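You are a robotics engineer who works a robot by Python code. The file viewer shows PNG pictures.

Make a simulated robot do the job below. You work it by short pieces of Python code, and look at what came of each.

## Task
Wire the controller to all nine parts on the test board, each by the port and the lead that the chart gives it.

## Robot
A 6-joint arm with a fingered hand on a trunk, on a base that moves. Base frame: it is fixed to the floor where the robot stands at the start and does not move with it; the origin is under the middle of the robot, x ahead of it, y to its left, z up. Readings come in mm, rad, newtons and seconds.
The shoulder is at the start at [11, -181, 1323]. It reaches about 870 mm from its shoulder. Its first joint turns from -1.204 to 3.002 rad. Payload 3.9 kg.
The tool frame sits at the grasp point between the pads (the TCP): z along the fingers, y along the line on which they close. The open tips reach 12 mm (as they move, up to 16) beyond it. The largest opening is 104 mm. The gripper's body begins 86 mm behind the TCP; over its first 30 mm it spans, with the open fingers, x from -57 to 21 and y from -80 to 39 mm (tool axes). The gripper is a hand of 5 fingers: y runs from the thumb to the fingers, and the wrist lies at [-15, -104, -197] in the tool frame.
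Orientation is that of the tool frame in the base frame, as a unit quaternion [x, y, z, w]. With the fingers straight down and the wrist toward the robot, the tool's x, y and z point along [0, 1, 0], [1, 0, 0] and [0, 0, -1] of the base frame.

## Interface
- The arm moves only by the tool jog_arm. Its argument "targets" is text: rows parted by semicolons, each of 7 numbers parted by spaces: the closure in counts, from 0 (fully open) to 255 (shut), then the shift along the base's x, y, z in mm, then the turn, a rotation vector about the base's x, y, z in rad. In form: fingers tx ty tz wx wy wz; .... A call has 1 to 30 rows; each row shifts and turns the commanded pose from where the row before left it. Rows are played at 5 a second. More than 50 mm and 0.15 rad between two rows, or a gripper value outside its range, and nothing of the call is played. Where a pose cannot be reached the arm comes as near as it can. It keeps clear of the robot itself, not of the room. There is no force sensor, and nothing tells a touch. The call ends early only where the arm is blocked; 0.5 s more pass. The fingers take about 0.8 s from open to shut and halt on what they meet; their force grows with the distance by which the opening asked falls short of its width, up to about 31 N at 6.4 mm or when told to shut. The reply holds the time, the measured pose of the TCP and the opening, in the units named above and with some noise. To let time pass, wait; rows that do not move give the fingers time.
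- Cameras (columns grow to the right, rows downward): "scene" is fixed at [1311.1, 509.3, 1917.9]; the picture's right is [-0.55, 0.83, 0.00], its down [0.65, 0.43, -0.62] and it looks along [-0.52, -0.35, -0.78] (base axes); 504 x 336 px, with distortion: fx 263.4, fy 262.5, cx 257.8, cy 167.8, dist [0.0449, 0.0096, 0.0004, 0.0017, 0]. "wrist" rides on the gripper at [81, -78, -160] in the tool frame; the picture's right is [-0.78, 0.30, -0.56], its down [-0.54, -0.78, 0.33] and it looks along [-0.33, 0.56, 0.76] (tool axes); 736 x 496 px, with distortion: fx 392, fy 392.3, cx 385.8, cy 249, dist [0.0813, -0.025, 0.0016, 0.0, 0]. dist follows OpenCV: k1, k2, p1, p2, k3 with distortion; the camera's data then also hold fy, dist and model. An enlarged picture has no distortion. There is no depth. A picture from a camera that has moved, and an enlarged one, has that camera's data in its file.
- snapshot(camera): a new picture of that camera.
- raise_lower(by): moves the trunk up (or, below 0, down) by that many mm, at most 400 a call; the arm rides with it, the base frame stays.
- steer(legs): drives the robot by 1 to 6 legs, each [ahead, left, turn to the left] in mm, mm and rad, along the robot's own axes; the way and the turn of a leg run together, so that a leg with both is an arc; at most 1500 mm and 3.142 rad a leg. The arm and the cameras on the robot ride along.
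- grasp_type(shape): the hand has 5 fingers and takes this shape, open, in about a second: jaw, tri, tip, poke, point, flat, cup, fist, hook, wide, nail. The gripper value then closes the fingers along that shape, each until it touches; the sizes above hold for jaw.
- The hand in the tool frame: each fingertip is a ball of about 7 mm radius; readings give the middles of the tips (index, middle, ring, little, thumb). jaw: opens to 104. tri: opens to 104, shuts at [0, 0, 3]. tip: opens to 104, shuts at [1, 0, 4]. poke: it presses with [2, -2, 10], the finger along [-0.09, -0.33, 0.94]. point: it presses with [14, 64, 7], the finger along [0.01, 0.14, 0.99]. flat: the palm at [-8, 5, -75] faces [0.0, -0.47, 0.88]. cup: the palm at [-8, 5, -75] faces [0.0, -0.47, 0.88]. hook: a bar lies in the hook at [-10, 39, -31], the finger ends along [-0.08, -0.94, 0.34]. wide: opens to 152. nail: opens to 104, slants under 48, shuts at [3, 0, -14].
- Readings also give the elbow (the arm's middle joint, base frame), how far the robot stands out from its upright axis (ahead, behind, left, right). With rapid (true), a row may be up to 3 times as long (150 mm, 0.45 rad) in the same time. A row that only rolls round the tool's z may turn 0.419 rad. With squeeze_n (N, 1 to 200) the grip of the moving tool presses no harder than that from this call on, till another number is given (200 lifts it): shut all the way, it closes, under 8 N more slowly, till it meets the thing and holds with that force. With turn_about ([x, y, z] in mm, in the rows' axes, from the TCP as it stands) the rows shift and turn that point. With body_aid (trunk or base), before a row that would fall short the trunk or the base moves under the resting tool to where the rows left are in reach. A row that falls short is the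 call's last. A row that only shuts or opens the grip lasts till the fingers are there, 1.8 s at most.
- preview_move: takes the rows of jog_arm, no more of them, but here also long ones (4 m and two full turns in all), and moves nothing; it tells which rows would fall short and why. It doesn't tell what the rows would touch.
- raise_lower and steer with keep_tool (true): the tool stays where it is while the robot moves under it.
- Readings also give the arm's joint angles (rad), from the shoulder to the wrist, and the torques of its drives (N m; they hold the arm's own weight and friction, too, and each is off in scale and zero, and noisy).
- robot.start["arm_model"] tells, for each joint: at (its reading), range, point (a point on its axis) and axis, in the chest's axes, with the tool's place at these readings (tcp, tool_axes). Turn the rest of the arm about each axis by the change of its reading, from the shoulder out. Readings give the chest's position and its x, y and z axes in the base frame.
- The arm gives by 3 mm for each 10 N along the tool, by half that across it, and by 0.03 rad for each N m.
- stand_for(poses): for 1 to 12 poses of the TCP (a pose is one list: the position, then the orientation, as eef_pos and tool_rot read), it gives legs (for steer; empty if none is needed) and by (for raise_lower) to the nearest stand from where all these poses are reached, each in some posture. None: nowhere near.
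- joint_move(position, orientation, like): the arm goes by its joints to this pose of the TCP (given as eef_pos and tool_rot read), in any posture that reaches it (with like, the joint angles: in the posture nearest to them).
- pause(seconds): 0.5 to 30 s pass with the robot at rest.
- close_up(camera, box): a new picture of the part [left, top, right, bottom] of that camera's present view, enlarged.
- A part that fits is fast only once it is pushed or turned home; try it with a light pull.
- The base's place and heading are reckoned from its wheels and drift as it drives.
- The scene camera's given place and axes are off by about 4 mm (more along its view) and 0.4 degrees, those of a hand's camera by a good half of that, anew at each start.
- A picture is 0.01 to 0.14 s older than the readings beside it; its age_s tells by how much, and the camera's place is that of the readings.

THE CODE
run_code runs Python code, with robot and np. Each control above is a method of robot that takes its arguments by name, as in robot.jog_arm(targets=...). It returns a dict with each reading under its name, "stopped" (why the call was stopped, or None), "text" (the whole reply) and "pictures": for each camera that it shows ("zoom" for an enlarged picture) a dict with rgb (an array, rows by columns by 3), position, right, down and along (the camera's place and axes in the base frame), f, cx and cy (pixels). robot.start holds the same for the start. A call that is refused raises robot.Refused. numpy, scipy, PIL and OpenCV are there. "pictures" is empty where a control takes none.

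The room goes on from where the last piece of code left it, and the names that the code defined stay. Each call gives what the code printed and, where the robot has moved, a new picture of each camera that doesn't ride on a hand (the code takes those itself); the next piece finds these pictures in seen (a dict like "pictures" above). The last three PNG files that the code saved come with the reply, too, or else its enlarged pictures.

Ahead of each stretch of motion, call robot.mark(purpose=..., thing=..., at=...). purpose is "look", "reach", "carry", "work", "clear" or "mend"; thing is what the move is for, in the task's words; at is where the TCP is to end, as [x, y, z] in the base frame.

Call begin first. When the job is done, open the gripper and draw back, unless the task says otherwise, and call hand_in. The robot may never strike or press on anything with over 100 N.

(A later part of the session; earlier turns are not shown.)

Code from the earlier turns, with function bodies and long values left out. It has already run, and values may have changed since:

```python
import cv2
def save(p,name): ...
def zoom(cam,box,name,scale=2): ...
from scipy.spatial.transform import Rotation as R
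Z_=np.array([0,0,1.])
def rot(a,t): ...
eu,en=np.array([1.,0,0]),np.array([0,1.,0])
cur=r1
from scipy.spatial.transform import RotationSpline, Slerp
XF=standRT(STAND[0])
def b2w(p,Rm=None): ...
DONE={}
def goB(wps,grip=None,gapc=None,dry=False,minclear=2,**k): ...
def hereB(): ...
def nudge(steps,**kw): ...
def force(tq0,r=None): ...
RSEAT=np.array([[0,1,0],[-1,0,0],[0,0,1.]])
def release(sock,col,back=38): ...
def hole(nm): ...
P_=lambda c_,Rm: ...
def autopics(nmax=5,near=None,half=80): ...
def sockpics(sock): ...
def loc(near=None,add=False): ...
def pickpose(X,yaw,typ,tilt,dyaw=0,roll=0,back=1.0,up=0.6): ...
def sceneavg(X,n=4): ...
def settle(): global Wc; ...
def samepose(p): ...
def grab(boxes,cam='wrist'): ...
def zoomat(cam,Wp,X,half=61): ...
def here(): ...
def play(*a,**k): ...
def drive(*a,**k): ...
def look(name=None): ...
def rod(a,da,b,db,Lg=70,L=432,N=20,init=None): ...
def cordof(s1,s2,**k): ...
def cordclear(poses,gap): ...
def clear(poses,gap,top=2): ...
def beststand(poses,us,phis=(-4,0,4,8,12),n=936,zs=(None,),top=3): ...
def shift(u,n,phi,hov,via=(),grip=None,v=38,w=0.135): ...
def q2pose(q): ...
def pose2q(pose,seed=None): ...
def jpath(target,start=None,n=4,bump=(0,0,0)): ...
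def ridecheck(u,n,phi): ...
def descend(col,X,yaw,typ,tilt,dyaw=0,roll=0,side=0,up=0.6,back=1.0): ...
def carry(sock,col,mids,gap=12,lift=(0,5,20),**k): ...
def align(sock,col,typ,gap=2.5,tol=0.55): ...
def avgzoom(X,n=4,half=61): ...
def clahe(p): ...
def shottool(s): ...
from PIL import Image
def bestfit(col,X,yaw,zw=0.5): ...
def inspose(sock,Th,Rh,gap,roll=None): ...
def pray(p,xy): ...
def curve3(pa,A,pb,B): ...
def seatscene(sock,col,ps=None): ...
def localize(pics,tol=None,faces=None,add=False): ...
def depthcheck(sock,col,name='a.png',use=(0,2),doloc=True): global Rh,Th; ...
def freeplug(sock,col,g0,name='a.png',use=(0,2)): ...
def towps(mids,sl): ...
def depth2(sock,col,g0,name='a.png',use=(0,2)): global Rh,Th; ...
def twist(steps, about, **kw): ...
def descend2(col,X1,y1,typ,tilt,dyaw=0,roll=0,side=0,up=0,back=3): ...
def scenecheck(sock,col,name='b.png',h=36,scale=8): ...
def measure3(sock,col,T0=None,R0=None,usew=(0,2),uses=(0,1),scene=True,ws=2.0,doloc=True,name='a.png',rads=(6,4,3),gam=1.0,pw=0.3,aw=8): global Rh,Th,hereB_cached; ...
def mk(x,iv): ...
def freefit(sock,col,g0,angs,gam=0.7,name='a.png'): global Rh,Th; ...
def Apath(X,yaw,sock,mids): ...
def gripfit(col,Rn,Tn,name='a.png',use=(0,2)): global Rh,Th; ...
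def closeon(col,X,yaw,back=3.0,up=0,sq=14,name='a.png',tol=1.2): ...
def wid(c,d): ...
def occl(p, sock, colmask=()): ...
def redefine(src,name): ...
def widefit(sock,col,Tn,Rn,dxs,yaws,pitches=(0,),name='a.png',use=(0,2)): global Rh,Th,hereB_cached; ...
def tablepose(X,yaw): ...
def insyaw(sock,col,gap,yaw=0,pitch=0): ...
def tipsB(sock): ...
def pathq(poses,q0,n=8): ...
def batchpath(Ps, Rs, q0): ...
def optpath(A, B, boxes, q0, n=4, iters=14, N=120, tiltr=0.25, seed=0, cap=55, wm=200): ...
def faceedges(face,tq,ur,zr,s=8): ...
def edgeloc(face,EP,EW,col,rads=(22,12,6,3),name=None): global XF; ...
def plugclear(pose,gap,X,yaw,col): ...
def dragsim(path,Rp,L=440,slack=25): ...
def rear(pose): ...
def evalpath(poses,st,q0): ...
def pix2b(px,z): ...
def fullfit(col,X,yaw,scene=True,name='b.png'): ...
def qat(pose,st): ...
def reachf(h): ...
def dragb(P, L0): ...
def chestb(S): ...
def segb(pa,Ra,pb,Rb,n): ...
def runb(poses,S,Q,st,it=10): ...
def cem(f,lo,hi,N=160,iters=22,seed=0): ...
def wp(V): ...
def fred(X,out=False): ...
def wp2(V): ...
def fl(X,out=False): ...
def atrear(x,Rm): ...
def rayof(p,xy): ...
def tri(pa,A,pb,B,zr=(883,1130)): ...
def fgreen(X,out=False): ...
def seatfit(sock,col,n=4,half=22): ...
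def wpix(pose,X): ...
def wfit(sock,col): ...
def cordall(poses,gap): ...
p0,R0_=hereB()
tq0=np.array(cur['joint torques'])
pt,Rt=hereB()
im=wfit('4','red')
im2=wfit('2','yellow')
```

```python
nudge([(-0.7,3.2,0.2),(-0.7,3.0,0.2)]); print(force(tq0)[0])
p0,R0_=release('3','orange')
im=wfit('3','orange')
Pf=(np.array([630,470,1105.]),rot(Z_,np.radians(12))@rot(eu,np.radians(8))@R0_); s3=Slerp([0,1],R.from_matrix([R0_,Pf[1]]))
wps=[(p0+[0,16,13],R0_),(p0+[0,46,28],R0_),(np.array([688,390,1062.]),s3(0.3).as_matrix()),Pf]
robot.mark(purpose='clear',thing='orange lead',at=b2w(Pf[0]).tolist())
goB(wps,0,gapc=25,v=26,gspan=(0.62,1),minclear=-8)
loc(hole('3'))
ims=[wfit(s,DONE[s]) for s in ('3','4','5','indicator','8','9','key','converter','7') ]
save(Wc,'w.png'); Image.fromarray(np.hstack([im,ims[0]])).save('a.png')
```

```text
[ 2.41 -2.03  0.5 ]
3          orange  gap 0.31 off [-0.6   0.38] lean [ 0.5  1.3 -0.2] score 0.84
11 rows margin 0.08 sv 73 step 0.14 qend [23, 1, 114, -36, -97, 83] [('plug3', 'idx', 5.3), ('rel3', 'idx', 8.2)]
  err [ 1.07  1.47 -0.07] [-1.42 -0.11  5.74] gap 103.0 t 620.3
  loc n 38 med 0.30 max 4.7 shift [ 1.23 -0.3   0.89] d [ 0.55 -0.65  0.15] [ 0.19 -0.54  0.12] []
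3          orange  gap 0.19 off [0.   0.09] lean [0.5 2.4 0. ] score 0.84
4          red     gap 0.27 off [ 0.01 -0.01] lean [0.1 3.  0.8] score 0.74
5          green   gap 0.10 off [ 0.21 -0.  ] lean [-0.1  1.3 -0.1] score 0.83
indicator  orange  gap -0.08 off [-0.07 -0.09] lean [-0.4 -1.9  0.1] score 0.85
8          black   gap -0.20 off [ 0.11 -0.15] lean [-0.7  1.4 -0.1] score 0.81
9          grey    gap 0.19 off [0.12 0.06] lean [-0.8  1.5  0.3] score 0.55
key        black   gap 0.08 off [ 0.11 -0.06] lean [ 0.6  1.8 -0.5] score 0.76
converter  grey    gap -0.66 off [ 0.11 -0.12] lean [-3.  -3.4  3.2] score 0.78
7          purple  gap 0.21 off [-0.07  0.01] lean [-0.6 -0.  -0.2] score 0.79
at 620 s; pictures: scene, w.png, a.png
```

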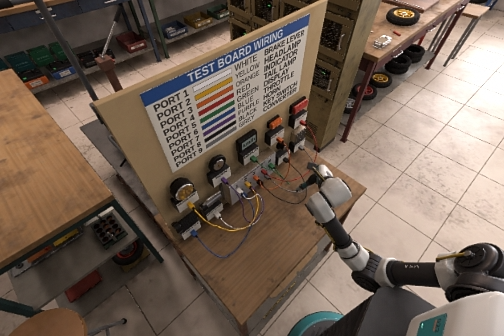

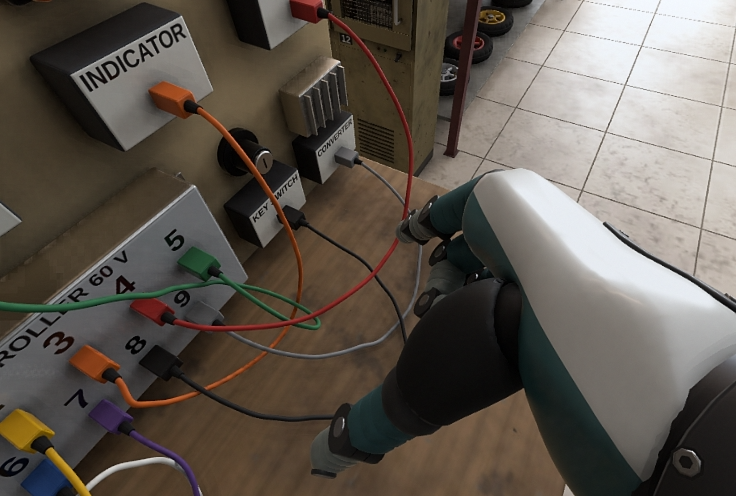

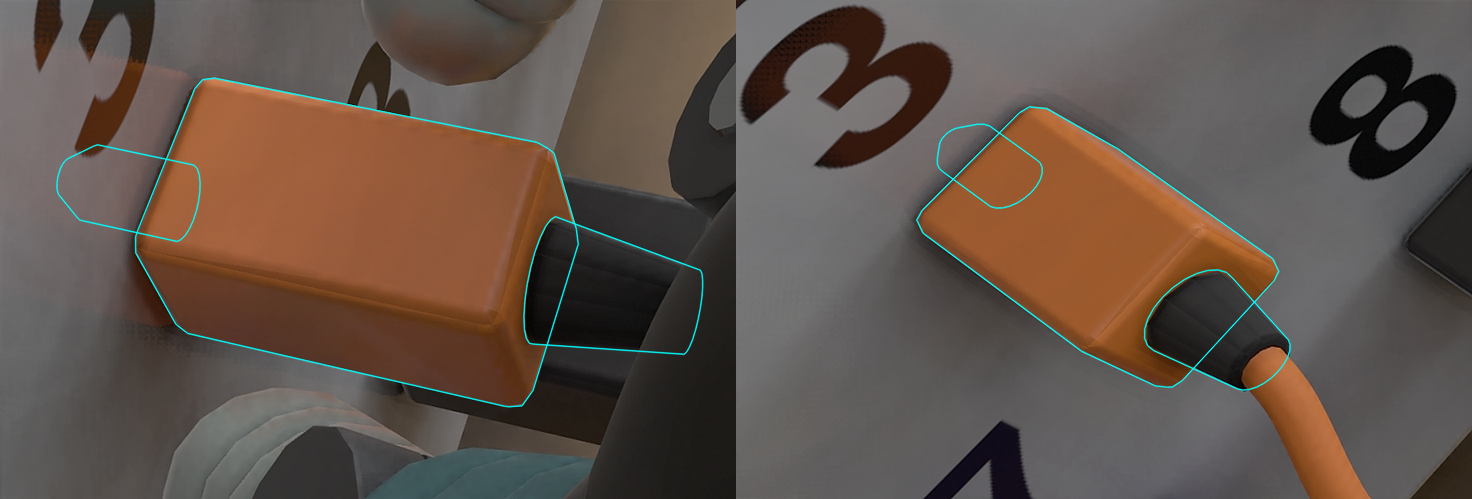

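```python
order=['1','2','3','4','5','6','7','8','9','brake','headlamp','indicator','tail','display','throttle','horn','key','converter']
cs=[cv2.resize(seatscene(s,DONE[s]),(240,240)) for s in order]
Image.fromarray(np.vstack([np.hstack(cs[i:i+6]) for i in (0,6,12)])).save('a.png')
for s in ('1','6','brake','throttle','horn','headlamp','display','tail','converter','2','3'): seatfit(s,DONE[s])
zoom('scene',[130,10,340,150],'b.png',2); zoom('scene',[160,95,370,255],'c.png',2)
print(cordall([hereB()],104),clear([hereB()],104),cur['finger_gap'])
```

```text
scene seat 1 white gap 0.5 score 43
  scene seat 2 yellow gap 0.2 score 50
  scene seat 3 orange gap 0.4 score 43
  scene seat 4 red gap 0.3 score 47
  scene seat 5 green gap 0.3 score 42
  scene seat 6 blue gap 0.0 score 33
  scene seat 7 purple gap 0.6 score 29
  scene seat 8 black gap -0.7 score 35
  scene seat 9 grey gap -0.1 score 28
  scene seat brake white gap 0.4 score 47
  scene seat headlamp yellow gap 0.6 score 43
  scene seat indicator orange gap 0.3 score 46
  scene seat tail red gap 0.3 score 58
  scene seat display green gap -0.3 score 36
  scene seat throttle blue gap -0.1 score 38
  scene seat horn purple gap 0.3 score 31
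  scene seat key black gap 0.0 score 51
  scene seat converter grey gap -0.3 score 35
1          white   gap 0.48 off [-0.09  0.04] lean [ 1.6 -1.3 -0.5] score 0.80
6          blue    gap 0.04 off [ 0.05 -0.02] lean [-1.  -0.3 -0.2] score 0.88
brake      white   gap 0.40 off [ 0.03 -0.01] lean [-0.9 -3.1 -0.1] score 0.88
throttle   blue    gap 0.20 off [-0.13  0.02] lean [ 1.7 -1.1  0.2] score 0.90
horn       purple  gap 0.60 off [ 0.08 -0.03] lean [ 1.6 -1.4 -1.1] score 0.87
headlamp   yellow  gap 0.76 off [ 0.08 -0.02] lean [ 1.9  2.5 -0.5] score 0.88
display    green   gap 0.61 off [ 0.15 -0.09] lean [ 2.8  1.9 -2. ] score 0.88
tail       red     gap 0.53 off [ 0.07 -0.06] lean [ 0.1 -1.  -0.1] score 0.89
converter  grey    gap 0.36 off [ 0.04 -0.03] lean [ 1.4  2.8 -1.1] score 0.87
2          yellow  gap 0.57 off [ 0.01 -0.  ] lean [ 1.5 -2.7 -0.7] score 0.93
3          orange  gap 0.41 off [-0.02  0.01] lean [ 1.4  1.  -0.4] score 0.95
[] [('table', 'idx', 99.0), ('relindicator', 'idx', 150.9)] 103.0
at 620 s; pictures: a.png, b.png, c.png
```

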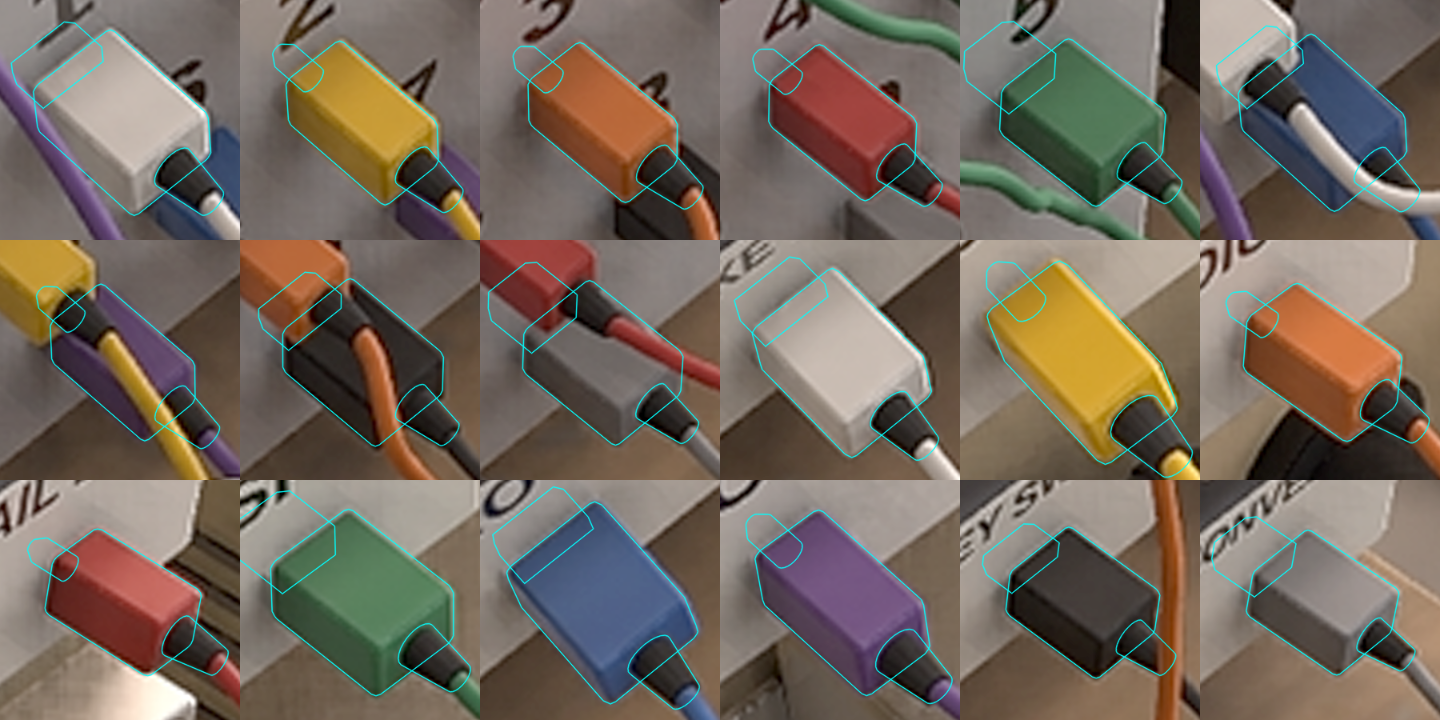

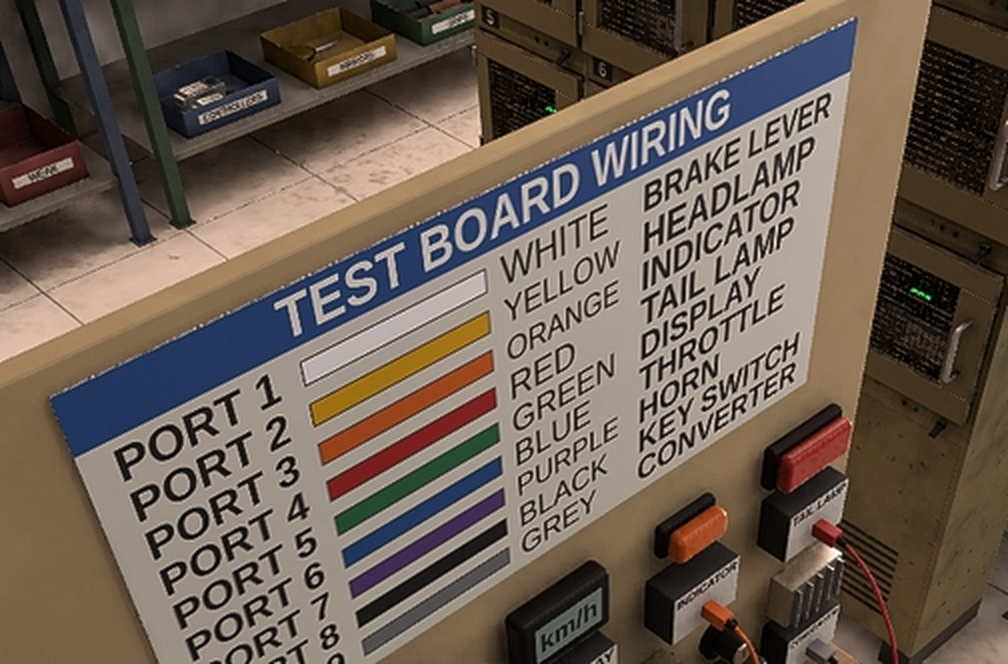

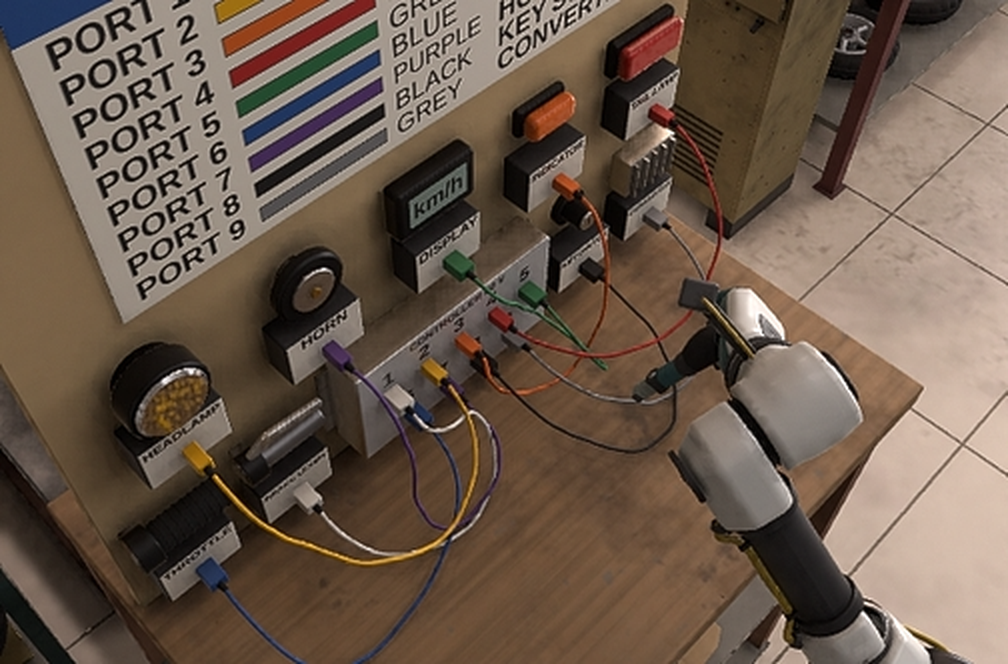

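Request:
hand_in()

```text
Handed in.
```

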